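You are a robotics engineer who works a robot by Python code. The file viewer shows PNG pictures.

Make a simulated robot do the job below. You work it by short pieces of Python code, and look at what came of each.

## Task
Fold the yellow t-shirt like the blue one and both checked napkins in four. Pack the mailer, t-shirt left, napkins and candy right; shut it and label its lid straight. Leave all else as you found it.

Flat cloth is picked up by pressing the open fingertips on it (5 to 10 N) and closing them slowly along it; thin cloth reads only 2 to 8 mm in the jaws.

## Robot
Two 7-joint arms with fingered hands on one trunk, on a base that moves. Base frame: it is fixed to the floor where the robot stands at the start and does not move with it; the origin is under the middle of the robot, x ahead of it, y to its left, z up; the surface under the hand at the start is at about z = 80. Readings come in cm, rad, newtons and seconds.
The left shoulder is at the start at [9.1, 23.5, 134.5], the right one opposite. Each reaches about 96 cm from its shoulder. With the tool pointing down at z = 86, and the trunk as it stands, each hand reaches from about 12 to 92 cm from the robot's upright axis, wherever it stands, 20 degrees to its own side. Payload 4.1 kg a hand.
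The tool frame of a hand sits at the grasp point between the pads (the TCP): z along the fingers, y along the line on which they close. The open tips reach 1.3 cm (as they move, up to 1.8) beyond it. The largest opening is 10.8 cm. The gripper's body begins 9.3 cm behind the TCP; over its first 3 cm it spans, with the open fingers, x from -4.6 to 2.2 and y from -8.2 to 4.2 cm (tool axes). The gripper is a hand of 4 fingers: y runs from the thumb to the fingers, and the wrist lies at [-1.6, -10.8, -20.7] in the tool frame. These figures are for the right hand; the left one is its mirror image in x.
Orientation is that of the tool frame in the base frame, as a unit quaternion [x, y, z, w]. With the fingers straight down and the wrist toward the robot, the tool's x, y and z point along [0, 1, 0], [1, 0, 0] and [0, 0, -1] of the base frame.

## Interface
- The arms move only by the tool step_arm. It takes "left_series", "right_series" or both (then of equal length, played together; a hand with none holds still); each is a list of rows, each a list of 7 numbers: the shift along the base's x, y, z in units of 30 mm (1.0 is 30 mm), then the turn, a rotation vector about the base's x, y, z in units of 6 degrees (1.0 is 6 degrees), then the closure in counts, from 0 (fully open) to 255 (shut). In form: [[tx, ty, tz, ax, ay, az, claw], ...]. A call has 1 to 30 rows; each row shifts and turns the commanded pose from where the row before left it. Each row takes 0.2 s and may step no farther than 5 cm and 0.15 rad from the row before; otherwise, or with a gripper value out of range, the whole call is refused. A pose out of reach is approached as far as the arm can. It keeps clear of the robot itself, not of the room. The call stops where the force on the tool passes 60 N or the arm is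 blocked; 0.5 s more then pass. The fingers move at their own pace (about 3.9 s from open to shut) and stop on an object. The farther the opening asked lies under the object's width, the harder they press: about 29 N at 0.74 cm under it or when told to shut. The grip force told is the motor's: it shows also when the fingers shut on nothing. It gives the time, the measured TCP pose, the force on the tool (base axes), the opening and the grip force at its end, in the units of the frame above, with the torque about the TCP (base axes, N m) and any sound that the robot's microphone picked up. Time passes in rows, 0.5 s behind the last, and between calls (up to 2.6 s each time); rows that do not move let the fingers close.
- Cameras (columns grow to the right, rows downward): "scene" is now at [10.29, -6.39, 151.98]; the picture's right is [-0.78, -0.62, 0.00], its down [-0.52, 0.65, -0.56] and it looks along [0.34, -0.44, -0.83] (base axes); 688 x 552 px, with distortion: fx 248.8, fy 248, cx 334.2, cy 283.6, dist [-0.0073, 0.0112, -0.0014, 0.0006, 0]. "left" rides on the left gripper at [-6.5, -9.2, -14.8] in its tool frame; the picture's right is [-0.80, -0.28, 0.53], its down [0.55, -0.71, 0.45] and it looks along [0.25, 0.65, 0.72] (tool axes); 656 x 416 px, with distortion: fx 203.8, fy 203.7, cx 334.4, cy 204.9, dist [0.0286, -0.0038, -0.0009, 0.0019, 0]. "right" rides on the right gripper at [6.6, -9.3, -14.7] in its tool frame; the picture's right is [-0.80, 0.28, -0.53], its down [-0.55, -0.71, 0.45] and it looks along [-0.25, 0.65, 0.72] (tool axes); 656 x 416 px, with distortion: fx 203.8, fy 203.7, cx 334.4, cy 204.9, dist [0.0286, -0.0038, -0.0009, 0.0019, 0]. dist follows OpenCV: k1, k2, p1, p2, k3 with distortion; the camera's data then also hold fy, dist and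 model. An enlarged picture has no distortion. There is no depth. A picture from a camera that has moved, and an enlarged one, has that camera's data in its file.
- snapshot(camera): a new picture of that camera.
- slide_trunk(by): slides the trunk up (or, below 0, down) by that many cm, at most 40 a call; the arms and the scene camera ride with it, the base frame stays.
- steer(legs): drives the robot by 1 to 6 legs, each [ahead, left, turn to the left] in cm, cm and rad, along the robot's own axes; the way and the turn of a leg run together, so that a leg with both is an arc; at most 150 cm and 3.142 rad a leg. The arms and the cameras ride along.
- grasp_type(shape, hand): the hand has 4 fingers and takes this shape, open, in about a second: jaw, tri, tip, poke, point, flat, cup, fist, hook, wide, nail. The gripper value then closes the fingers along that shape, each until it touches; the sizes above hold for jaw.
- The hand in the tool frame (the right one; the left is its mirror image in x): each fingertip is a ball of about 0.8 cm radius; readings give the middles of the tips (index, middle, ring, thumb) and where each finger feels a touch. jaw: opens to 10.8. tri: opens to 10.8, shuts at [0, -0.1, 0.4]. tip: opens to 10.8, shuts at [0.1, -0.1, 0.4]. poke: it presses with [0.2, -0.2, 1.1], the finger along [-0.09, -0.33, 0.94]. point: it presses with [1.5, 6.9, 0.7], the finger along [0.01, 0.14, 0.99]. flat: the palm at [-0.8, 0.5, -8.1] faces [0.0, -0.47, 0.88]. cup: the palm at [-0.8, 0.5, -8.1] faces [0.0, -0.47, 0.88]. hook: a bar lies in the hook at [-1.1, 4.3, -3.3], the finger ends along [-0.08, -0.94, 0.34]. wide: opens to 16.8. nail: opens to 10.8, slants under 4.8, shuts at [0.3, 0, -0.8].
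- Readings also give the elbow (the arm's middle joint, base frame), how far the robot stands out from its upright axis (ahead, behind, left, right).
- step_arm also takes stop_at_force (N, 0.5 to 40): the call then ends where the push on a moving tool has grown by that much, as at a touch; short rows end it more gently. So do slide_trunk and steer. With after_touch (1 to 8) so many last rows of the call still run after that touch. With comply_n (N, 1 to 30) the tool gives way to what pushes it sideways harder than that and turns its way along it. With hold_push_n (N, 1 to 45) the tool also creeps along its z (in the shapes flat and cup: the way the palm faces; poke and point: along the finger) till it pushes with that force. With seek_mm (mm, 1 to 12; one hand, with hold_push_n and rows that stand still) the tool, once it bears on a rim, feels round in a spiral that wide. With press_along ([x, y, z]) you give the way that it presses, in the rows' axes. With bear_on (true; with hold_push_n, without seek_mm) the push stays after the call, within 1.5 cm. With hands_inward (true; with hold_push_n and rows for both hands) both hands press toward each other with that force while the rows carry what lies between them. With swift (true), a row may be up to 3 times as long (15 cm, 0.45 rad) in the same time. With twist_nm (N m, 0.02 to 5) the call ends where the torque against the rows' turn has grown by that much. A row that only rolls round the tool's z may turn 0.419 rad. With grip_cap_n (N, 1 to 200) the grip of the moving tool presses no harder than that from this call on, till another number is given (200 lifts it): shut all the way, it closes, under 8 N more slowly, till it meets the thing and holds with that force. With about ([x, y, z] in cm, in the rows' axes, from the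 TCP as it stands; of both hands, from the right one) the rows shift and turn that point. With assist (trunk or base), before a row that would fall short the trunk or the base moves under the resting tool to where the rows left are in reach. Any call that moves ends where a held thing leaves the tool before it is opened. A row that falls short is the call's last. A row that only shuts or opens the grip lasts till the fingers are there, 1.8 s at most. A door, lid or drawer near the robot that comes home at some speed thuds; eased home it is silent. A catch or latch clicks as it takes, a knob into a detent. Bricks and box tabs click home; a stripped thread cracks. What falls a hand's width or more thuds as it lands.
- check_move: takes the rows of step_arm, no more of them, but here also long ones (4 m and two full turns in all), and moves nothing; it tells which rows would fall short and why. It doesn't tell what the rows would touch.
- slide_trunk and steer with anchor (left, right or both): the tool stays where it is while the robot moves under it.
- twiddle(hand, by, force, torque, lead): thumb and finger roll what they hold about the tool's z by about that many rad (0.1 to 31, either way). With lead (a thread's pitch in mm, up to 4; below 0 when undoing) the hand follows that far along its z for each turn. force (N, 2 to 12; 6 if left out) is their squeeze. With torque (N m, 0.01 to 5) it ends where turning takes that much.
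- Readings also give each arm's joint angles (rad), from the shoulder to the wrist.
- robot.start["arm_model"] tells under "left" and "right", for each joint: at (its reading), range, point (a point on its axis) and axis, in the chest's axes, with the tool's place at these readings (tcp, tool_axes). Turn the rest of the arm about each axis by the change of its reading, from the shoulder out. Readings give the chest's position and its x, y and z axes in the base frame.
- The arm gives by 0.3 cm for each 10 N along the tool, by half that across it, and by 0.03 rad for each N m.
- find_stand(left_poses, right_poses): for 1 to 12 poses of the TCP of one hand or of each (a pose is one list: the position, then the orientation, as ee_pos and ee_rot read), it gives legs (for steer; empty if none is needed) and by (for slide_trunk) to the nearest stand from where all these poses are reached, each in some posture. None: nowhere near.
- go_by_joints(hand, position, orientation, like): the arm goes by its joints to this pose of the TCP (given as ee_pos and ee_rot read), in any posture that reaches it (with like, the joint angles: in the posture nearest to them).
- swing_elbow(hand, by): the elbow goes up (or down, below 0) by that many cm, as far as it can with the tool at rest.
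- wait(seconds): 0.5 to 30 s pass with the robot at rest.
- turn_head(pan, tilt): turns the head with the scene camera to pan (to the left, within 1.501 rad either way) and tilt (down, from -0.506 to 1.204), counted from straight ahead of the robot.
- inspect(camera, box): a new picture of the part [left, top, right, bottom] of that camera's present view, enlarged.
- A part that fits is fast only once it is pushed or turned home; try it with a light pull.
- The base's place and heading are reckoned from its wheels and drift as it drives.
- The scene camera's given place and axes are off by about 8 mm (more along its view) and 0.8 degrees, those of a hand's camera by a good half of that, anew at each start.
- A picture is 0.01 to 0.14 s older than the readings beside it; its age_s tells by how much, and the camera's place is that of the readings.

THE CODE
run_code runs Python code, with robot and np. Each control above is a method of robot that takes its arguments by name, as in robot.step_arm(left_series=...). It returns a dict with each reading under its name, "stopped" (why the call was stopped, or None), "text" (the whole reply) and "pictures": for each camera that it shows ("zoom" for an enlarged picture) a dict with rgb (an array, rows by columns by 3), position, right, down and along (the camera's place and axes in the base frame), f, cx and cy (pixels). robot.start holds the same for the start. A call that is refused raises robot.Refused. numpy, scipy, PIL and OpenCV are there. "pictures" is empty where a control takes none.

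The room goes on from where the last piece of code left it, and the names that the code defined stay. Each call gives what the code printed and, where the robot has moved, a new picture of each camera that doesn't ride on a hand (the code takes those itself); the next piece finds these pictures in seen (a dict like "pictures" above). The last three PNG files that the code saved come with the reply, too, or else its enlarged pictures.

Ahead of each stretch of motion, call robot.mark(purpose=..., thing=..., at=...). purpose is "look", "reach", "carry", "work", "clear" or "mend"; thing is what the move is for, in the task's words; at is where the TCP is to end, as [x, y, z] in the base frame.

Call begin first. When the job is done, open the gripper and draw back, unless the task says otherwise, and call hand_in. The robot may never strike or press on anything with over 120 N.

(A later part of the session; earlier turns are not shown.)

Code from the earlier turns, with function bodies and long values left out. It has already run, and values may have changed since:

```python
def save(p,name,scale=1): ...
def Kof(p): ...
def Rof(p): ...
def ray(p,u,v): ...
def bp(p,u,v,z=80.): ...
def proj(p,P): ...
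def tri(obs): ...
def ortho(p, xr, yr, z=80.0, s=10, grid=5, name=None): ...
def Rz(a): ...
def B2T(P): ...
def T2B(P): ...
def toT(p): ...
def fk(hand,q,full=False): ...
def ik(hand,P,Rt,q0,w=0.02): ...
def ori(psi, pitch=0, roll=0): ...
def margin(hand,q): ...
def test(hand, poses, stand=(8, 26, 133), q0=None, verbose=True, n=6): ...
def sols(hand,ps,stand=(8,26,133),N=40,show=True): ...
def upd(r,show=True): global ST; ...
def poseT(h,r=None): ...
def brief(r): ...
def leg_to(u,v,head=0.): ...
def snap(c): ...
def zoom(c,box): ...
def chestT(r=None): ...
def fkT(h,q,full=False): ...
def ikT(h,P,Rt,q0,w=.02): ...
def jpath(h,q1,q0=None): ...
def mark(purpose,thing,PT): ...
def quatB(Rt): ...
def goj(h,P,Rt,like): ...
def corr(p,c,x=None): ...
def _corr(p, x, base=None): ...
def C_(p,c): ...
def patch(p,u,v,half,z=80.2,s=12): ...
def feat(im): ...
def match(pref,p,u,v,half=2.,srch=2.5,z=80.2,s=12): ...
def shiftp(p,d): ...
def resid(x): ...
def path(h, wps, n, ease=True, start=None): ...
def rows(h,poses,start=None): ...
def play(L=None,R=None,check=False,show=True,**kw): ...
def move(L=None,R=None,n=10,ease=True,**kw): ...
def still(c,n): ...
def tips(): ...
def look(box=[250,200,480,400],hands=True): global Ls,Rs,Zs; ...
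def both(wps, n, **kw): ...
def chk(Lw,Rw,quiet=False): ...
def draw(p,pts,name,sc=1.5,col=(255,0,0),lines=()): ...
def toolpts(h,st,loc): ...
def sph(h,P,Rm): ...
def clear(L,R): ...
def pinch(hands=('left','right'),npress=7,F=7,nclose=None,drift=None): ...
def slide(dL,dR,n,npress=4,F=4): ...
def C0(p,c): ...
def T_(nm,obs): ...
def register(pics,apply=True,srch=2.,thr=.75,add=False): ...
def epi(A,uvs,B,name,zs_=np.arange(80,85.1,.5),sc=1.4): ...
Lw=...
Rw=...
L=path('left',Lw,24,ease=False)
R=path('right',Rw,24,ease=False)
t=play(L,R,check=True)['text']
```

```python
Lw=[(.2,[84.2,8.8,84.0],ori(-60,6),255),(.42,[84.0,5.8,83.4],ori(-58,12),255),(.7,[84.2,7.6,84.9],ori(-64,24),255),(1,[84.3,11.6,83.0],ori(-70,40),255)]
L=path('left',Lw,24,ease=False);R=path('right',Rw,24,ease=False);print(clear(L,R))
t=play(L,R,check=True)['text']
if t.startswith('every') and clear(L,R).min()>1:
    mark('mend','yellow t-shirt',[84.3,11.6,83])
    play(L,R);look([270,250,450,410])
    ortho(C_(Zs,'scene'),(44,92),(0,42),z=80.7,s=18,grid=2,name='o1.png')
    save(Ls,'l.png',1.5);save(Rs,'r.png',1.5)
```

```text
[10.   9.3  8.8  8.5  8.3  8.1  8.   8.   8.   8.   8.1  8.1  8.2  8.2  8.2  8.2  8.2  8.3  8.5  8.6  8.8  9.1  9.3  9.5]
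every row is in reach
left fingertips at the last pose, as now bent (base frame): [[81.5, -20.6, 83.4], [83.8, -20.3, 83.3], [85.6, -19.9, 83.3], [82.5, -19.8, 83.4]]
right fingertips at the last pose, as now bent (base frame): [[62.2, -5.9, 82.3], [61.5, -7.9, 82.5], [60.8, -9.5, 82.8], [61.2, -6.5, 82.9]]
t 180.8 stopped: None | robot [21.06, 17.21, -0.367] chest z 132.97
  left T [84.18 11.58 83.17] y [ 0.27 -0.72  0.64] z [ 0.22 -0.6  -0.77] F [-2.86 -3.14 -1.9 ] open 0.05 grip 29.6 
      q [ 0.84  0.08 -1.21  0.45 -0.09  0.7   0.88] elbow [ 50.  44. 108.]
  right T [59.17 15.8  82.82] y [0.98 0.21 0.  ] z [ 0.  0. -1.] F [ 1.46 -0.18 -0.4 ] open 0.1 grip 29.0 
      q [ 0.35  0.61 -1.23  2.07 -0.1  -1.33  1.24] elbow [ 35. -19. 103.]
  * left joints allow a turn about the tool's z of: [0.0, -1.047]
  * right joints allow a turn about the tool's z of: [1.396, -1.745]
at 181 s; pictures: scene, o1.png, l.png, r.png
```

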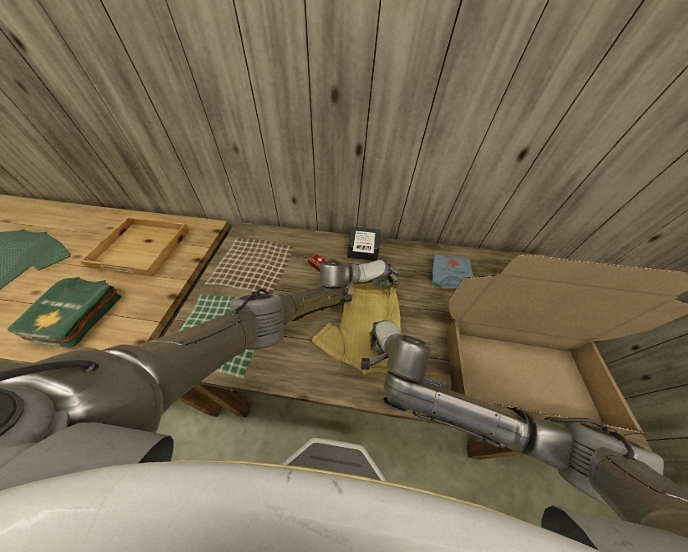

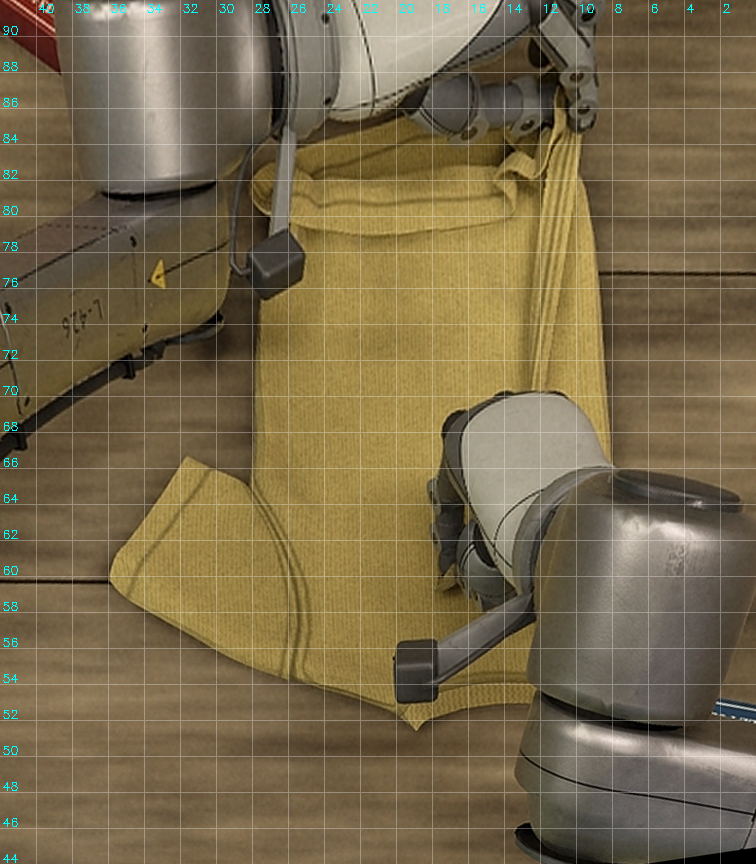

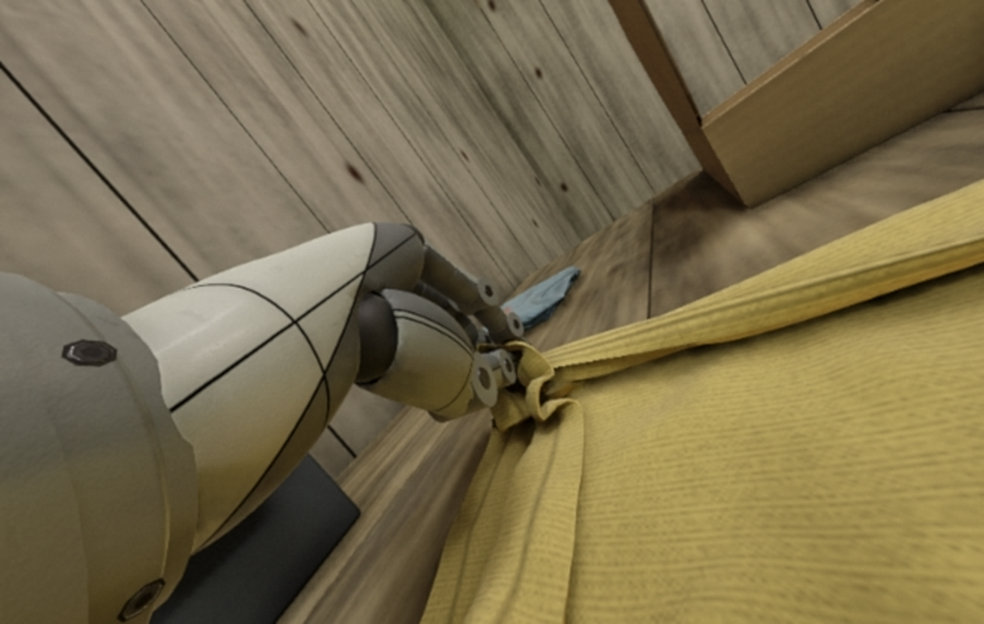

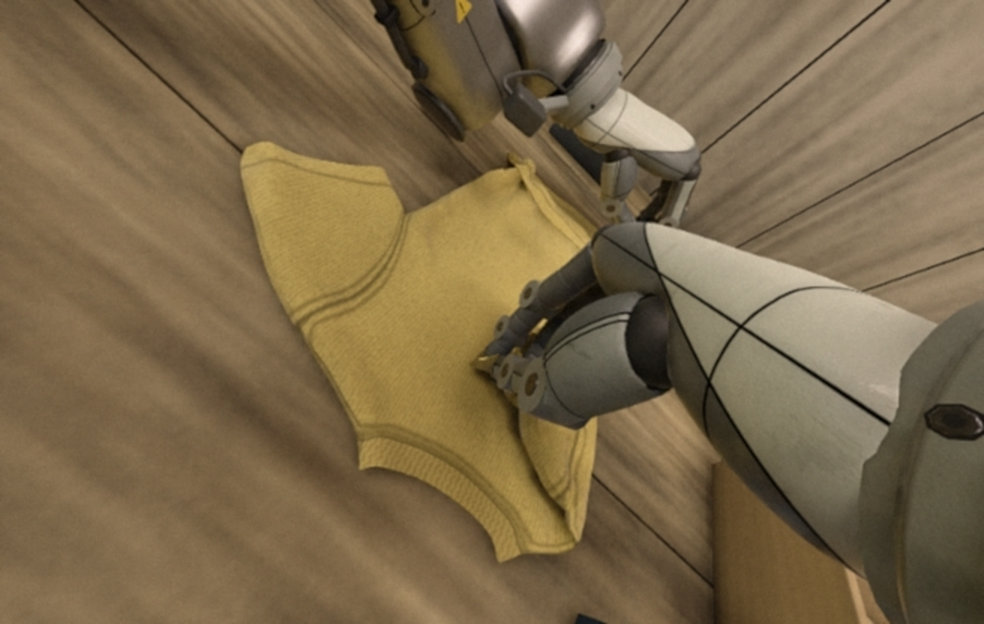

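```python
Lw=[(.2,[84.2,12.4,83.8],None,210),(.38,[83.5,15,87.5],ori(-72,30),190),(1,[77.5,29,88.5],ori(-88,0),178)]
Rw=[(.2,[59.2,16.0,83.2],None,210),(.38,[59,17,87.5],ori(18),190),(1,[61,35,89],ori(58),178)]
L=path('left',Lw,20,ease=False);R=path('right',Rw,20,ease=False);print(clear(L,R))
t=play(L,R,check=True)['text']
if t.startswith('every') and clear(L,R).min()>1:
    mark('mend','yellow t-shirt',[77.5,29,88.5])
    play(L,R);look([270,250,450,410])
    ortho(C_(Zs,'scene'),(44,92),(0,42),z=80.7,s=18,grid=2,name='o1.png')
    save(Ls,'l.png',1.5);save(Rs,'r.png',1.5)
```

```text
[ 9.4  9.5  9.6  9.8 10.1 10.4 10.8 11.1 11.4 11.5 11.5 11.4 11.3 11.  10.7 10.   9.3  8.6  7.9  6.8]
every row is in reach
left fingertips at the last pose, as now bent (base frame): [[81.3, -1.4, 88.0], [83.5, -1.8, 88.1], [85.4, -2.2, 88.4], [82.5, -1.2, 88.5]]
right fingertips at the last pose, as now bent (base frame): [[69.9, 12.0, 88.5], [70.8, 10.1, 88.7], [71.5, 8.5, 89.0], [69.6, 10.9, 89.1]]
t 186.1 stopped: None | robot [21.06, 17.21, -0.367] chest z 133.05
  left T [77.59 29.11 88.46] y [ 0.03 -1.    0.  ] z [-0.01 -0.01 -1.  ] F [ 1.52 -0.05 -0.8 ] open 3.22 grip 0.0 
      q [ 1.28  0.64 -1.89  1.15 -0.51  0.58  1.64] elbow [ 58.  60. 126.]
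  right T [61.08 35.04 88.93] y [0.53 0.85 0.  ] z [ 0. -0. -1.] F [-0.55  0.32 -0.4 ] open 3.25 grip 0.1 
      q [ 0.8   0.41 -1.38  1.94  0.41 -1.07  0.73] elbow [ 50.  -9. 109.]
  * left joints allow a turn about the tool's z of: [1.047, -1.745]
  * right joints allow a turn about the tool's z of: [1.571, -1.745]
at 186 s; pictures: scene, o1.png, l.png, r.png
```

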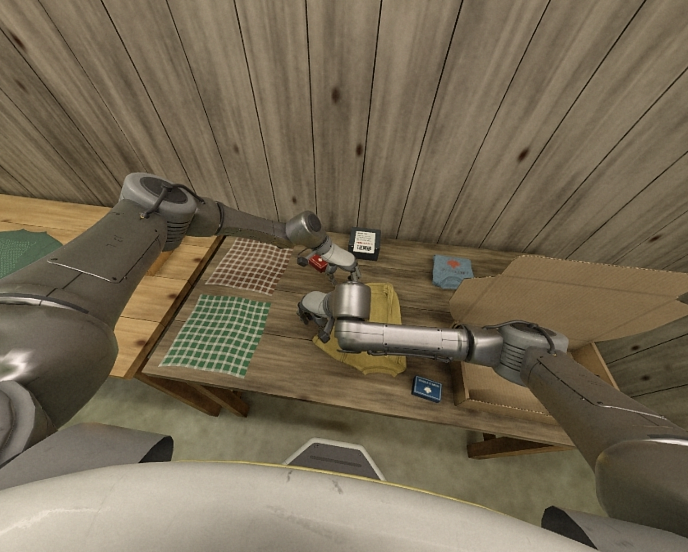

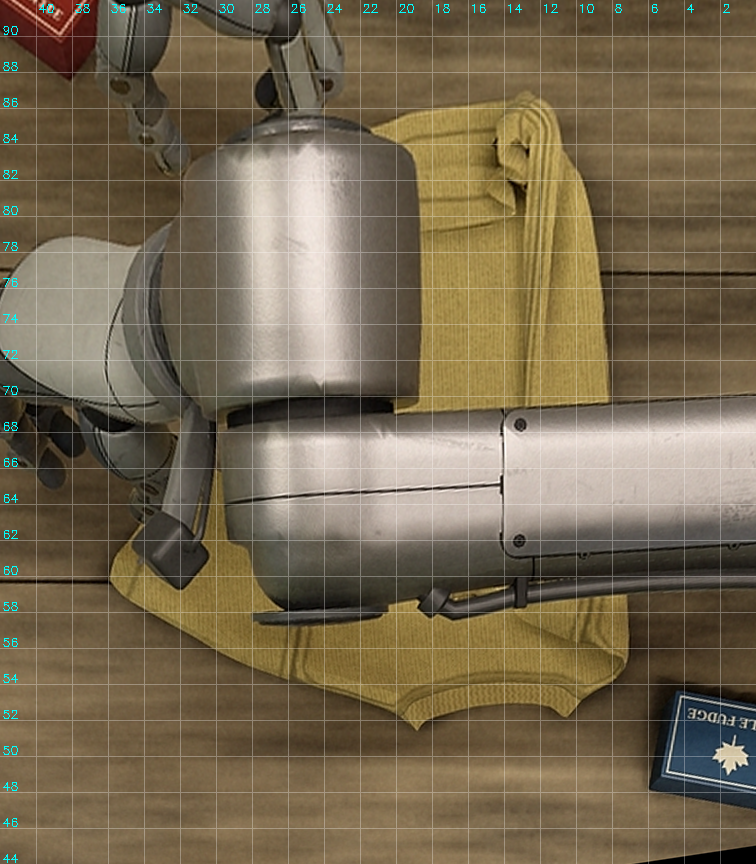

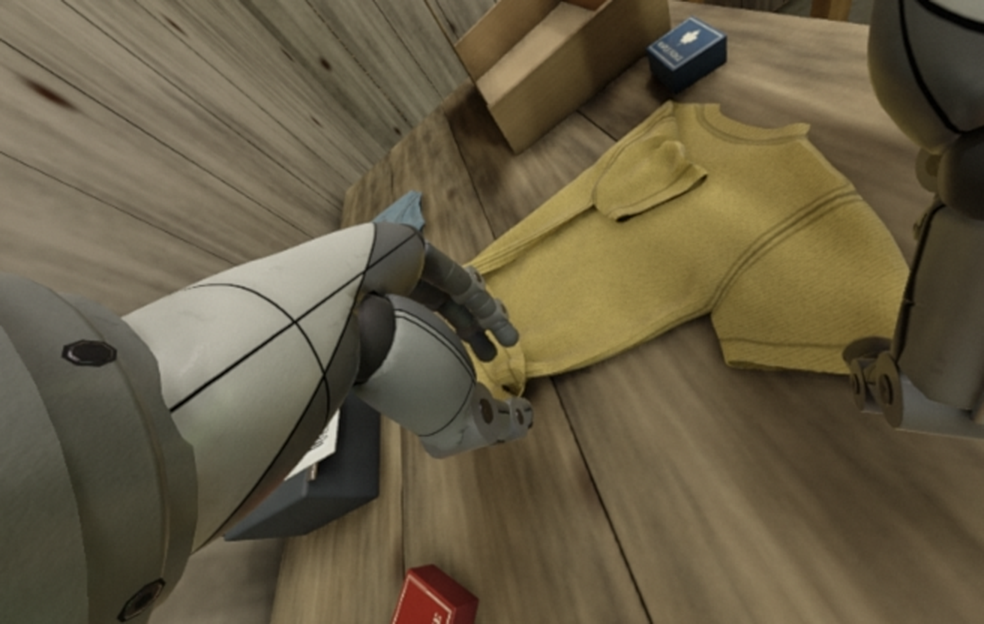

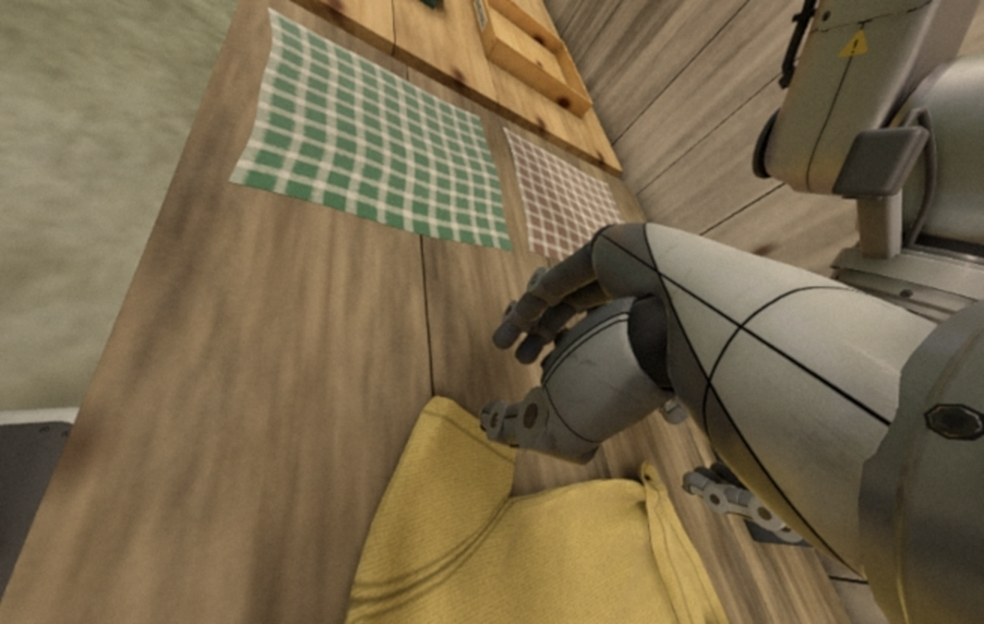

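```python
ortho(C_(Ls,'left'),(44,92),(0,42),z=80.7,s=18,grid=2,name='o2.png')
L=path('left',[(.6,[76.0,26.3,85],ori(-90),175),(1,[75.8,26.0,82.4],ori(-90),175)],8);R=path('right',[(.6,[61.2,33.4,85],ori(56),175),(1,[61.2,33.1,82.4],ori(56),175)],8);print(clear(L,R))
t=play(L,R,check=True)['text']
if t.startswith('every') and clear(L,R).min()>1:
    mark('work','yellow t-shirt',[75.8,26,81.4])
    play(L,R);pinch(npress=6,F=6.5);tips()
    save(zoom('left',[280,170,420,310]),'l.png',1.3);save(zoom('right',[260,170,410,320]),'r.png',1.3)
```

```text
[6.7 6.3 6.  5.7 5.6 5.6 5.5 5.5]
every row is in reach
left fingertips at the last pose, as now bent (base frame): [[78.4, -5.1, 82.0], [80.1, -5.8, 81.9], [81.8, -6.5, 82.4], [81.2, -1.0, 82.1]]
right fingertips at the last pose, as now bent (base frame): [[70.4, 10.8, 82.1], [71.5, 9.2, 82.1], [72.6, 7.7, 82.4], [67.1, 7.1, 82.2]]
t 188.2 stopped: None | robot [21.06, 17.21, -0.367] chest z 133.05
  left T [75.82 25.91 82.41] y [ 0. -1. -0.] z [ 0.  0. -1.] F [-0.43 -0.27  1.2 ] open 3.28 grip 0.0 
      q [ 1.2   0.52 -1.89  1.05 -0.52  0.54  1.58] elbow [ 57.  57. 122.]
  right T [61.15 33.01 82.44] y [ 0.56  0.83 -0.  ] z [-0. -0. -1.] F [0.02 0.22 0.1 ] open 3.25 grip 0.1 
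      q [ 0.69  0.41 -1.4   1.82  0.33 -0.96  0.7 ] elbow [ 47. -10. 106.]
  * left joints allow a turn about the tool's z of: [0.873, -1.571]
  * right joints allow a turn about the tool's z of: [1.396, -0.873]
t 193.9 stopped: None | robot [21.05, 17.21, -0.367] chest z 133.06
  left T [75.85 25.78 81.33] y [ 0. -1. -0.] z [ 0.  0. -1.] F [0.62 0.35 6.6 ] open 0.31 grip 28.9 
      q [ 1.17  0.49 -1.88  1.   -0.51  0.55  1.55] elbow [ 57.  56. 121.]
  right T [61.1  33.07 81.28] y [0.55 0.83 0.  ] z [ 0.  0. -1.] F [-0.54 -1.93  8.5 ] open 0.68 grip 28.9 
      q [ 0.68  0.4  -1.41  1.78  0.32 -0.92  0.69] elbow [ 46.  -9. 106.]
  * right_touch: [[0.6, 1.25, 1.16], -, -, -]
  * left joints allow a turn about the tool's z of: [0.698, -1.571]
  * right joints allow a turn about the tool's z of: [1.396, -0.698]
left 0.31 [[-1.08, 0.97, 0.39], [0.96, 0.65, 0.19], [2.77, 0.66, 0.09], [-0.23, -0.05, -0.01]]
right 0.68 [[0.29, 1.22, 0.41], [-1.01, 0.79, 0.26], [-2.83, 0.66, 0.09], [0.17, -0.32, 0.0]]
at 194 s; pictures: scene, o2.png, l.png, r.png
```

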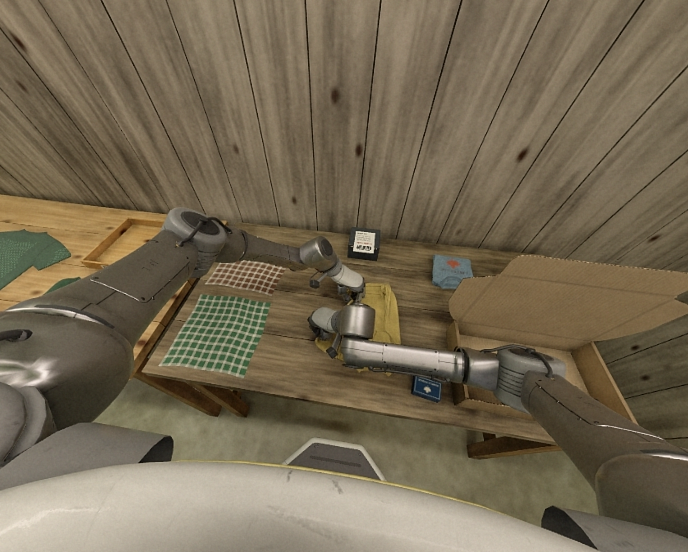

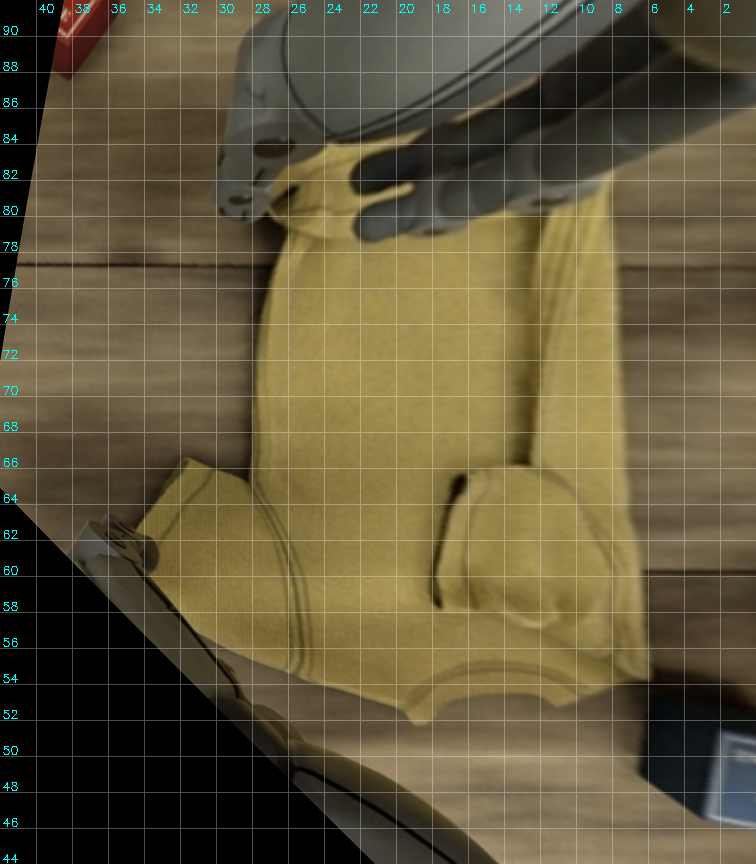

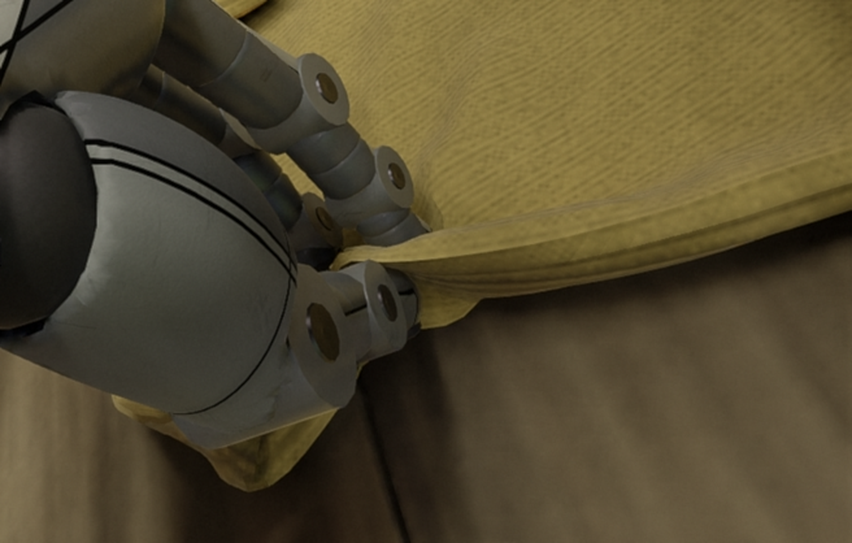

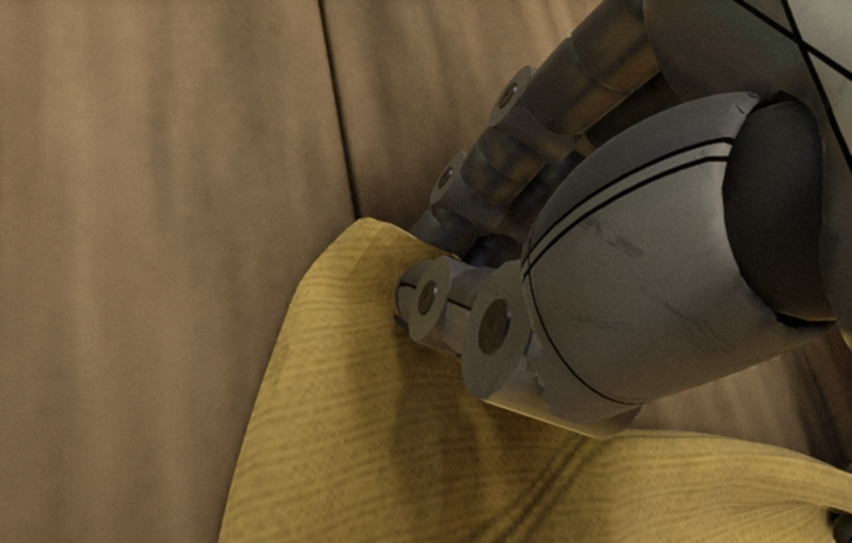

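```python
L=path('left',[(.25,[75.6,27.3,83.0],None,255),(1,[75.3,35.8,83.0],None,255)],12);R=path('right',[(.25,[61.0,34.6,83.2],None,255),(1,[60.3,44.0,83.2],None,255)],12);print(clear(L,R))
t=play(L,R,check=True)['text']
if t.startswith('every') and clear(L,R).min()>1:
    mark('work','yellow t-shirt',[75.3,35.8,83])
    play(L,R);look([230,250,430,410])
    ortho(C_(Zs,'scene'),(44,92),(8,50),z=80.7,s=18,grid=2,name='o1.png')
    ortho(C_(Ls,'left'),(44,92),(8,50),z=80.7,s=18,grid=2,name='o2.png')
    save(Ls,'l.png',1.5)
```

```text
[5.5 5.4 5.3 5.3 5.2 5.2 5.2 5.2 5.2 5.2 5.2 5.2]
every row is in reach
left fingertips at the last pose, as now bent (base frame): [[81.8, 5.8, 82.2], [83.9, 5.3, 82.5], [85.6, 4.8, 82.6], [83.0, 6.5, 82.7]]
right fingertips at the last pose, as now bent (base frame): [[72.9, 20.2, 82.5], [73.5, 18.7, 82.7], [74.3, 17.2, 82.8], [71.8, 19.1, 82.9]]
t 197.4 stopped: None | robot [21.06, 17.21, -0.367] chest z 133.01
  left T [75.23 35.96 82.63] y [-0. -1. -0.] z [ 0.  0. -1.] F [-0.96  0.81  0.1 ] open 0.03 grip 29.0 
      q [ 1.14  0.71 -1.85  1.14 -0.53  0.6   1.46] elbow [ 55.  64. 123.]
  right T [60.35 43.97 82.9 ] y [ 0.56  0.83 -0.  ] z [-0. -0. -1.] F [ 0.88 -1.16  0.3 ] open 0.42 grip 28.5 
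      q [ 0.75  0.14 -1.41  1.61  0.32 -1.01  0.74] elbow [ 48.   1. 105.]
  * left joints allow a turn about the tool's z of: [1.396, -1.396]
  * right joints allow a turn about the tool's z of: [0.873, -1.571]
at 198 s; pictures: scene, o1.png, o2.png, l.png
```

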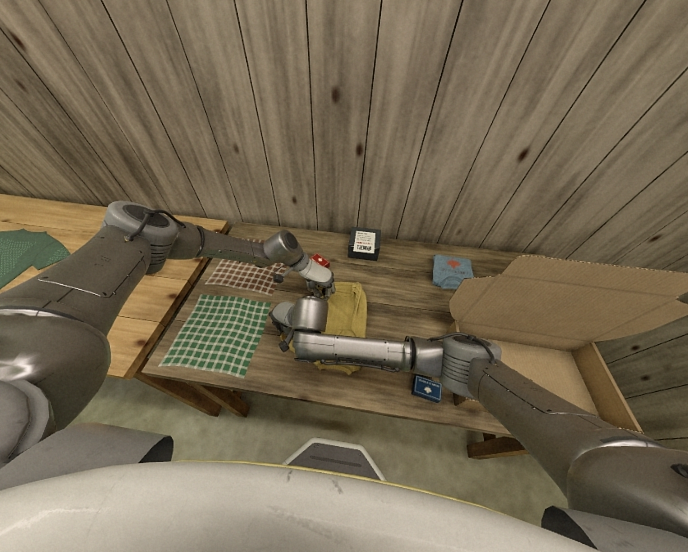

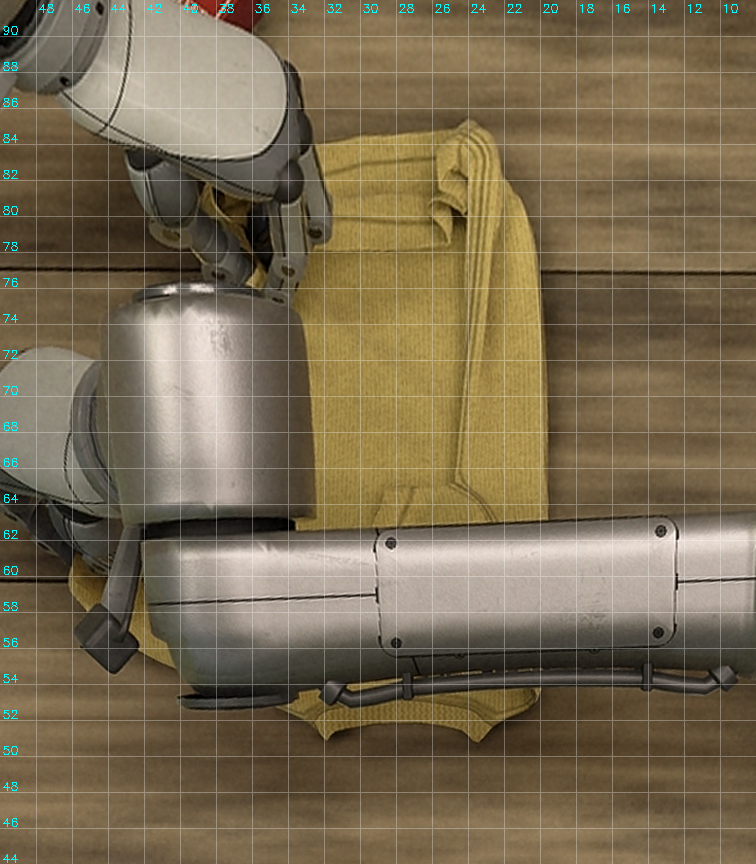

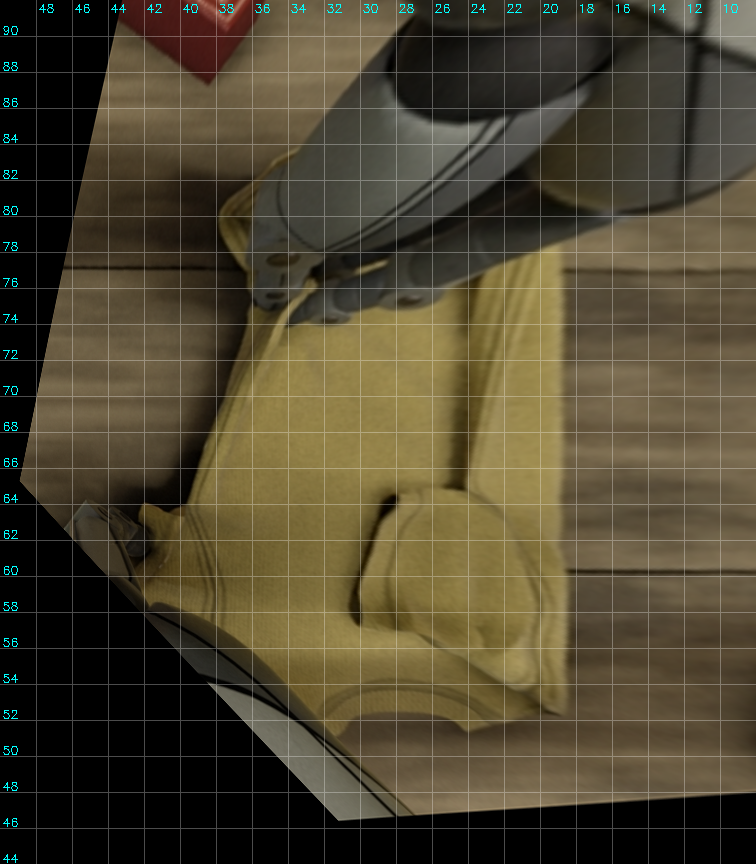

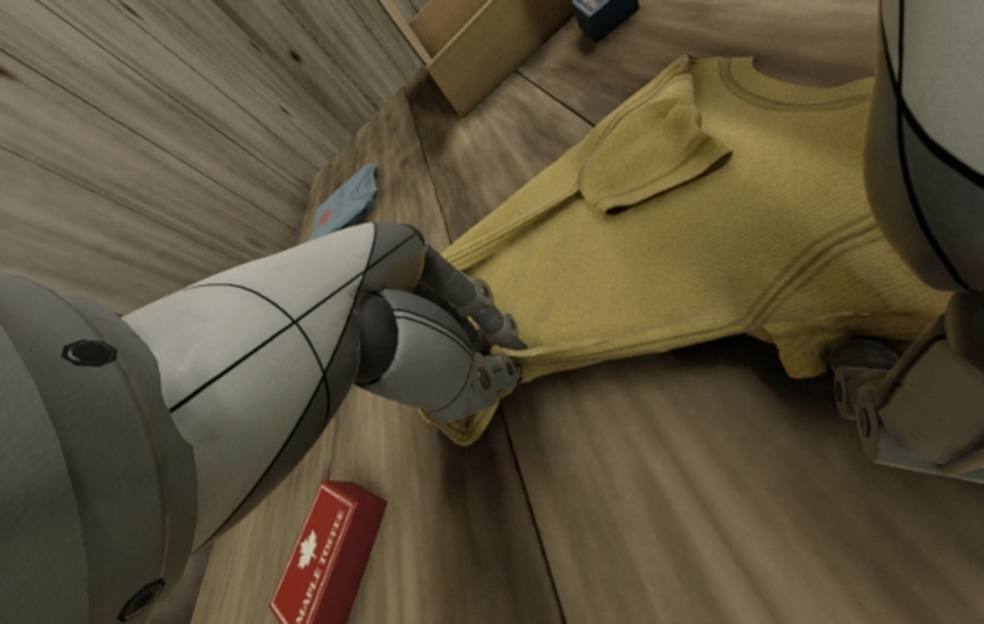

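```python
Lw=[(.3,[75.3,35.6,86.2],ori(-90,-3),255),(.65,[75.3,31.8,87.3],ori(-90,-14),255),(1,[75.3,26.8,83.3],ori(-90,-25),255)]
Rw=[(.3,[60.1,39.8,88.0],ori(65,5),255),(.65,[60,32,89.3],ori(80,18),255),(1,[60,25.3,83.6],ori(92,30),255)]
L=path('left',Lw,18);R=path('right',Rw,18);print(clear(L,R))
t=play(L,R,check=True)['text']
if t.startswith('every') and clear(L,R).min()>1:
    mark('work','yellow t-shirt',[75.3,26.8,83.3])
    play(L,R);look([250,250,430,410])
    ortho(C_(Zs,'scene'),(44,92),(8,50),z=80.9,s=18,grid=2,name='o1.png')
    save(Ls,'l.png',1.5);save(Rs,'r.png',1.5)
```

```text
[5.2 5.4 5.7 6.1 6.5 6.7 7.1 7.5 7.8 7.9 8.  8.  8.  8.1 8.2 8.3 8.3 8.4]
every row is in reach
left fingertips at the last pose, as now bent (base frame): [[78.7, -2.6, 82.4], [80.7, -3.2, 82.7], [82.4, -3.5, 83.1], [79.7, -2.1, 83.3]]
right fingertips at the last pose, as now bent (base frame): [[64.9, 3.3, 83.8], [66.3, 2.3, 83.7], [67.9, 1.4, 83.8], [64.9, 1.8, 83.5]]
t 202.4 stopped: None | robot [21.06, 17.21, -0.367] chest z 132.96
  left T [75.36 26.84 83.36] y [ 0.   -0.9  -0.43] z [ 0.    0.43 -0.9 ] F [1.7  0.87 0.9 ] open 0.0 grip 29.1 
      q [ 1.5   0.31 -2.28  1.02 -0.67  0.59  2.08] elbow [ 61.  47. 130.]
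  right T [60.03 25.29 83.59] y [-0.03  0.86  0.5 ] z [-0.03  0.5  -0.87] F [0.88 0.23 1.  ] open 0.1 grip 29.7 
      q [ 1.02  0.73 -1.93  1.73  0.74  0.34  0.16] elbow [ 53. -18. 119.]
  * left joints allow a turn about the tool's z of: [0.698, -0.349]
  * right joints allow a turn about the tool's z of: [1.92, -3.316]
at 202 s; pictures: scene, o1.png, l.png, r.png
```

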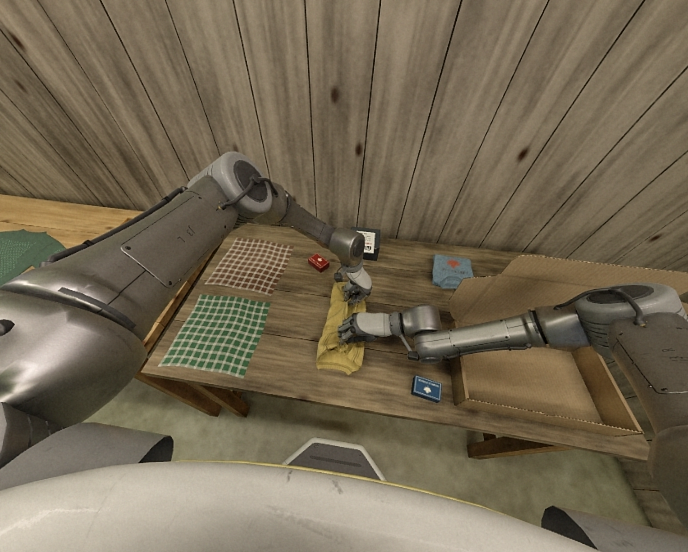

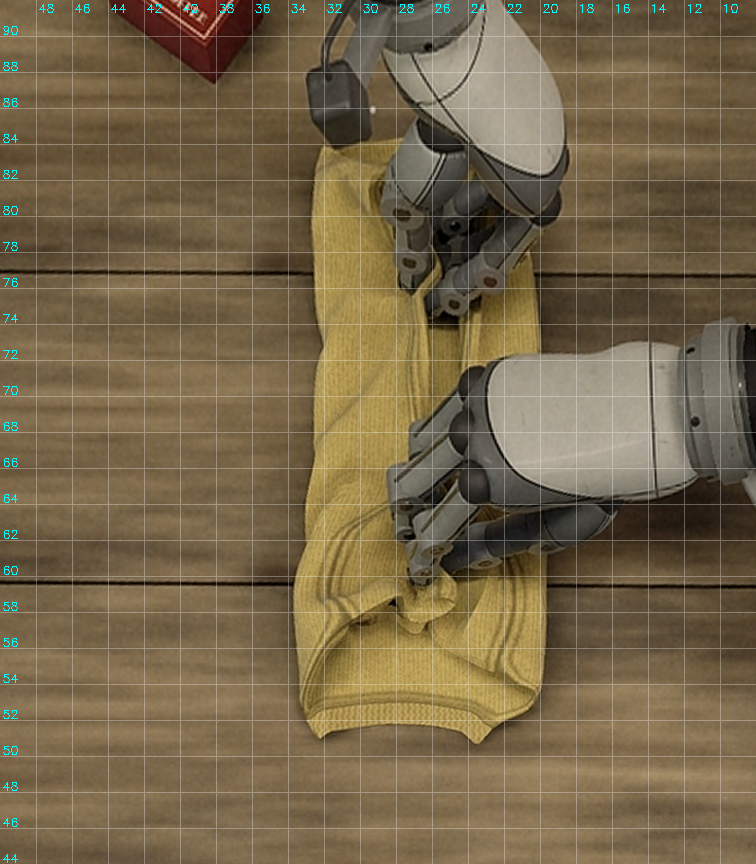

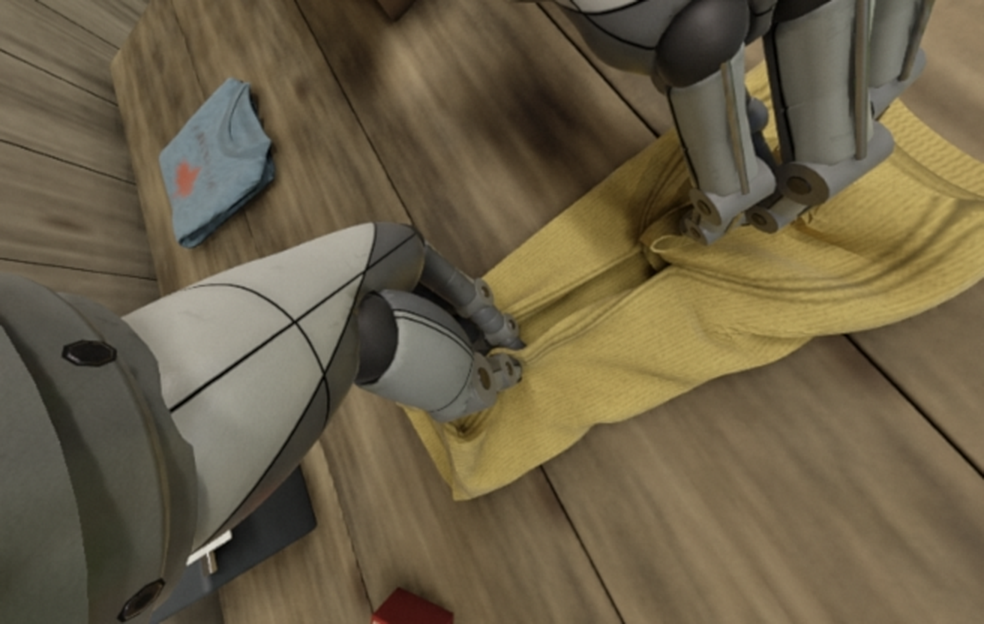

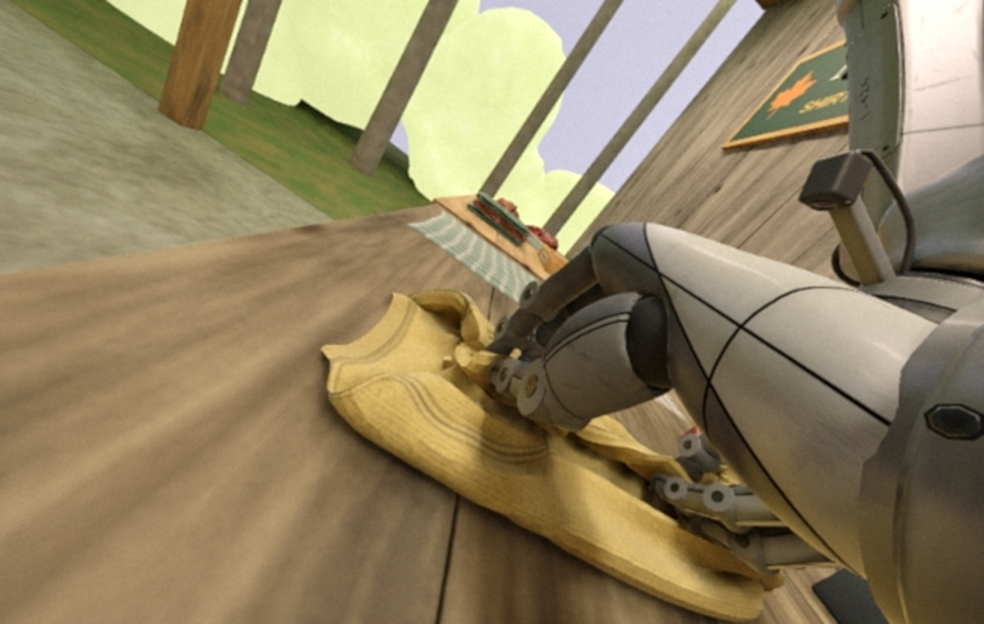

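```python
Lw=[(.3,[75.3,31.5,86.0],ori(-90,-16),255),(.55,[75.3,35.0,85.6],ori(-90,-14),255),(.8,[75.3,32.6,84.8],ori(-90,-22),255),(1,[75.3,30.2,83.2],ori(-90,-25),255)]
Rw=[(.3,[59.8,31,87.8],ori(88,22),255),(.55,[59.7,35.3,88.3],ori(85,18),255),(.8,[59.7,31,86.3],ori(90,26),255),(1,[59.7,27.6,83.6],ori(92,30),255)]
L=path('left',Lw,16,ease=False);R=path('right',Rw,16,ease=False);print(clear(L,R))
t=play(L,R,check=True)['text']
if t.startswith('every') and clear(L,R).min()>1:
    mark('work','yellow t-shirt',[75.3,30.2,83.2])
    play(L,R);look([250,250,430,410])
    ortho(C_(Zs,'scene'),(44,92),(8,50),z=80.9,s=18,grid=2,name='o1.png')
    save(Ls,'l.png',1.5);save(Rs,'r.png',1.5)
```

```text
[8.3 8.3 8.3 8.3 8.3 8.3 8.1 7.8 7.7 7.9 8.3 8.4 8.4 8.5 8.6 8.7]
every row is in reach
left fingertips at the last pose, as now bent (base frame): [[79.9, 0.5, 82.3], [81.7, 0.0, 82.6], [83.6, -0.4, 82.9], [80.8, 1.0, 83.2]]
right fingertips at the last pose, as now bent (base frame): [[65.1, 5.5, 83.7], [66.9, 4.6, 83.7], [68.4, 3.5, 83.7], [65.4, 4.1, 83.6]]
t 206.1 stopped: None | robot [21.06, 17.21, -0.367] chest z 132.97
  left T [75.23 30.12 83.18] y [-0.   -0.91 -0.42] z [-0.01  0.42 -0.91] F [-0.62 -0.35 -0.4 ] open 0.0 grip 29.1 
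      q [ 1.48  0.38 -2.27  1.06 -0.68  0.58  2.04] elbow [ 61.  50. 130.]
  right T [59.74 27.58 83.62] y [-0.02  0.87  0.5 ] z [-0.01  0.5  -0.87] F [0.31 0.87 0.  ] open 0.05 grip 29.3 
      q [ 0.98  0.7  -1.85  1.75  0.75  0.25  0.12] elbow [ 52. -18. 117.]
  * left joints allow a turn about the tool's z of: [0.698, -0.349]
  * right joints allow a turn about the tool's z of: [1.745, -3.142]
at 206 s; pictures: scene, o1.png, l.png, r.png
```

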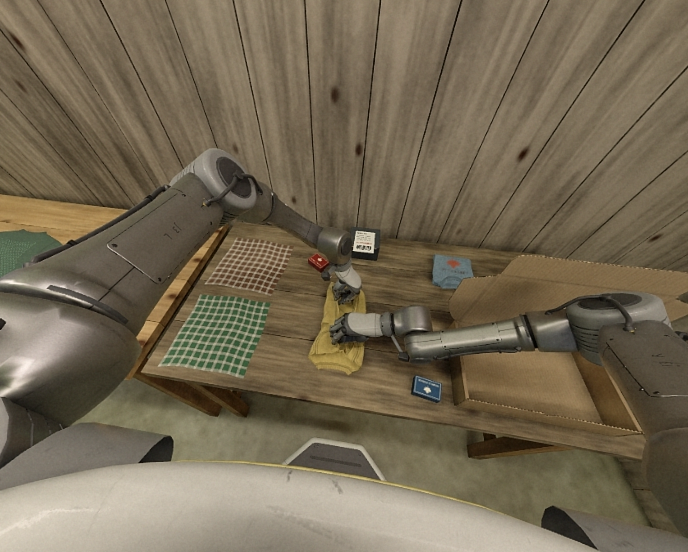

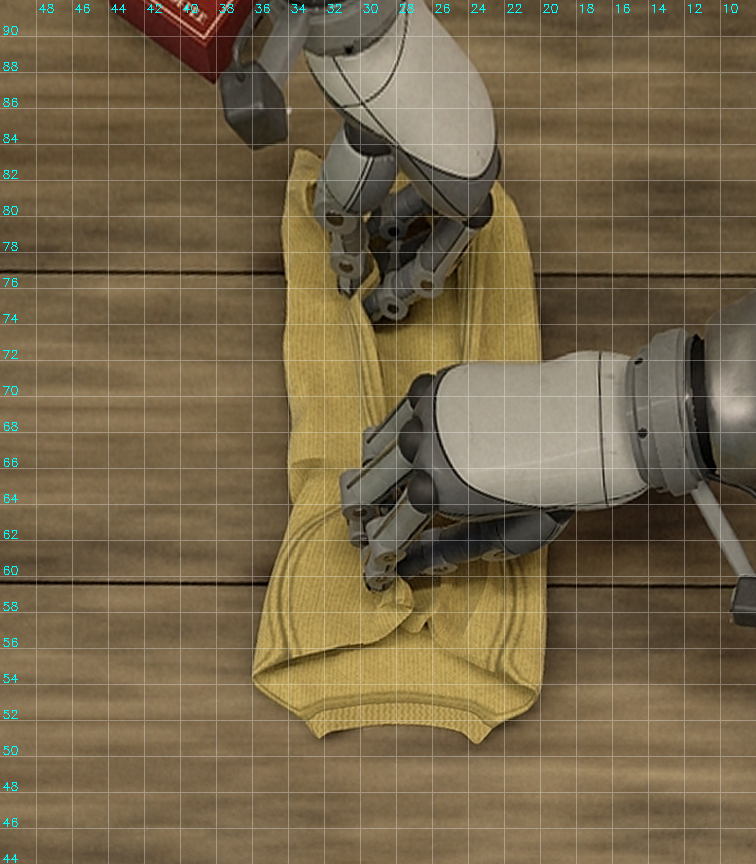

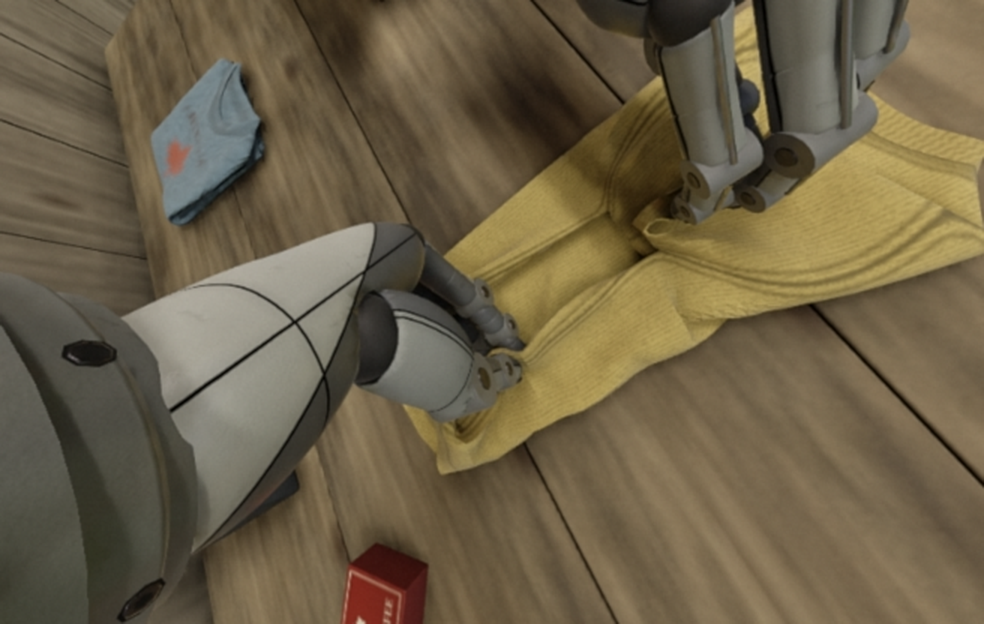

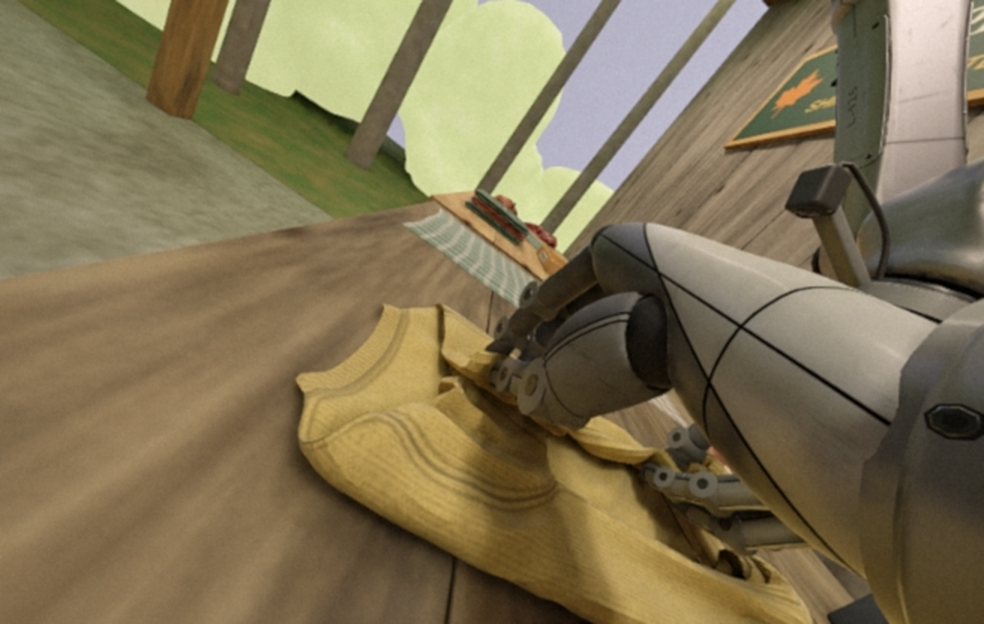

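```python
Lw=[(.12,[75.3,29.6,83.1],None,255),(.3,[75.3,28.6,83.4],None,205),(.42,[75.3,26.8,84.0],None,195),(.55,[74,27.5,88.5],ori(-85,-12),180),(.8,[63,38,91],ori(-45,0,-3),160),(1,[55,37,89],ori(-14,0,-6),150)]
Rw=[(.12,[58.9,25.9,83.4],None,255),(.3,[58.9,24.7,83.9],None,205),(.42,[58.9,22.8,84.4],None,195),(.55,[58,20,88.5],ori(80,20),180),(.8,[56,17,90],ori(45,5,3),160),(1,[55,18,89],ori(14,0,6),150)]
L=path('left',Lw,30,ease=False);R=path('right',Rw,30,ease=False);print(clear(L,R))
t=play(L,R,check=True)['text']
if t.startswith('every') and clear(L,R).min()>1:
    mark('clear','yellow t-shirt',[55,37,89])
    play(L,R);look([270,260,420,400])
    ortho(C_(Zs,'scene'),(44,92),(8,50),z=80.9,s=18,grid=2,name='o1.png')
    save(Ls,'l.png',1.5);save(Rs,'r.png',1.5)
```

```text
[ 9.   9.3  9.6  9.6  9.6  9.6  9.6  9.6  9.6  9.6  9.6  9.6  9.7  9.7  9.6  9.7  9.7  9.9 10.5 11.6 13.1 14.5 15.  15.1 14.9 14.7 14.6 14.5 12.2
  9.4]
every row is in reach
left fingertips at the last pose, as now bent (base frame): [[65.0, 13.1, 88.6], [65.9, 14.9, 88.6], [66.7, 16.7, 88.6], [64.6, 14.4, 89.0]]
right fingertips at the last pose, as now bent (base frame): [[58.9, -2.2, 88.6], [58.6, -4.1, 88.5], [57.8, -5.9, 88.6], [57.7, -2.9, 88.9]]
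t 213.4 stopped: None | robot [21.06, 17.21, -0.367] chest z 133.01
  left T [55.03 37.06 89.  ] y [ 0.97 -0.24 -0.  ] z [-0.03 -0.1  -0.99] F [ 1.31  1.04 -0.6 ] open 4.45 grip 0.0 
      q [ 1.18  0.94 -2.21  2.33 -0.17 -1.14  2.18] elbow [ 51.  71. 127.]
  right T [54.96 18.04 89.04] y [0.97 0.25 0.  ] z [-0.02  0.1  -0.99] F [0.18 0.93 0.3 ] open 4.34 grip 0.0 
      q [ 0.21  0.54 -1.08  2.29 -0.07 -1.44  1.05] elbow [ 30. -17. 100.]
  * left joints allow a turn about the tool's z of: [6.109, -1.222]
  * right joints allow a turn about the tool's z of: [1.047, -5.76]
at 213 s; pictures: scene, o1.png, l.png, r.png
```

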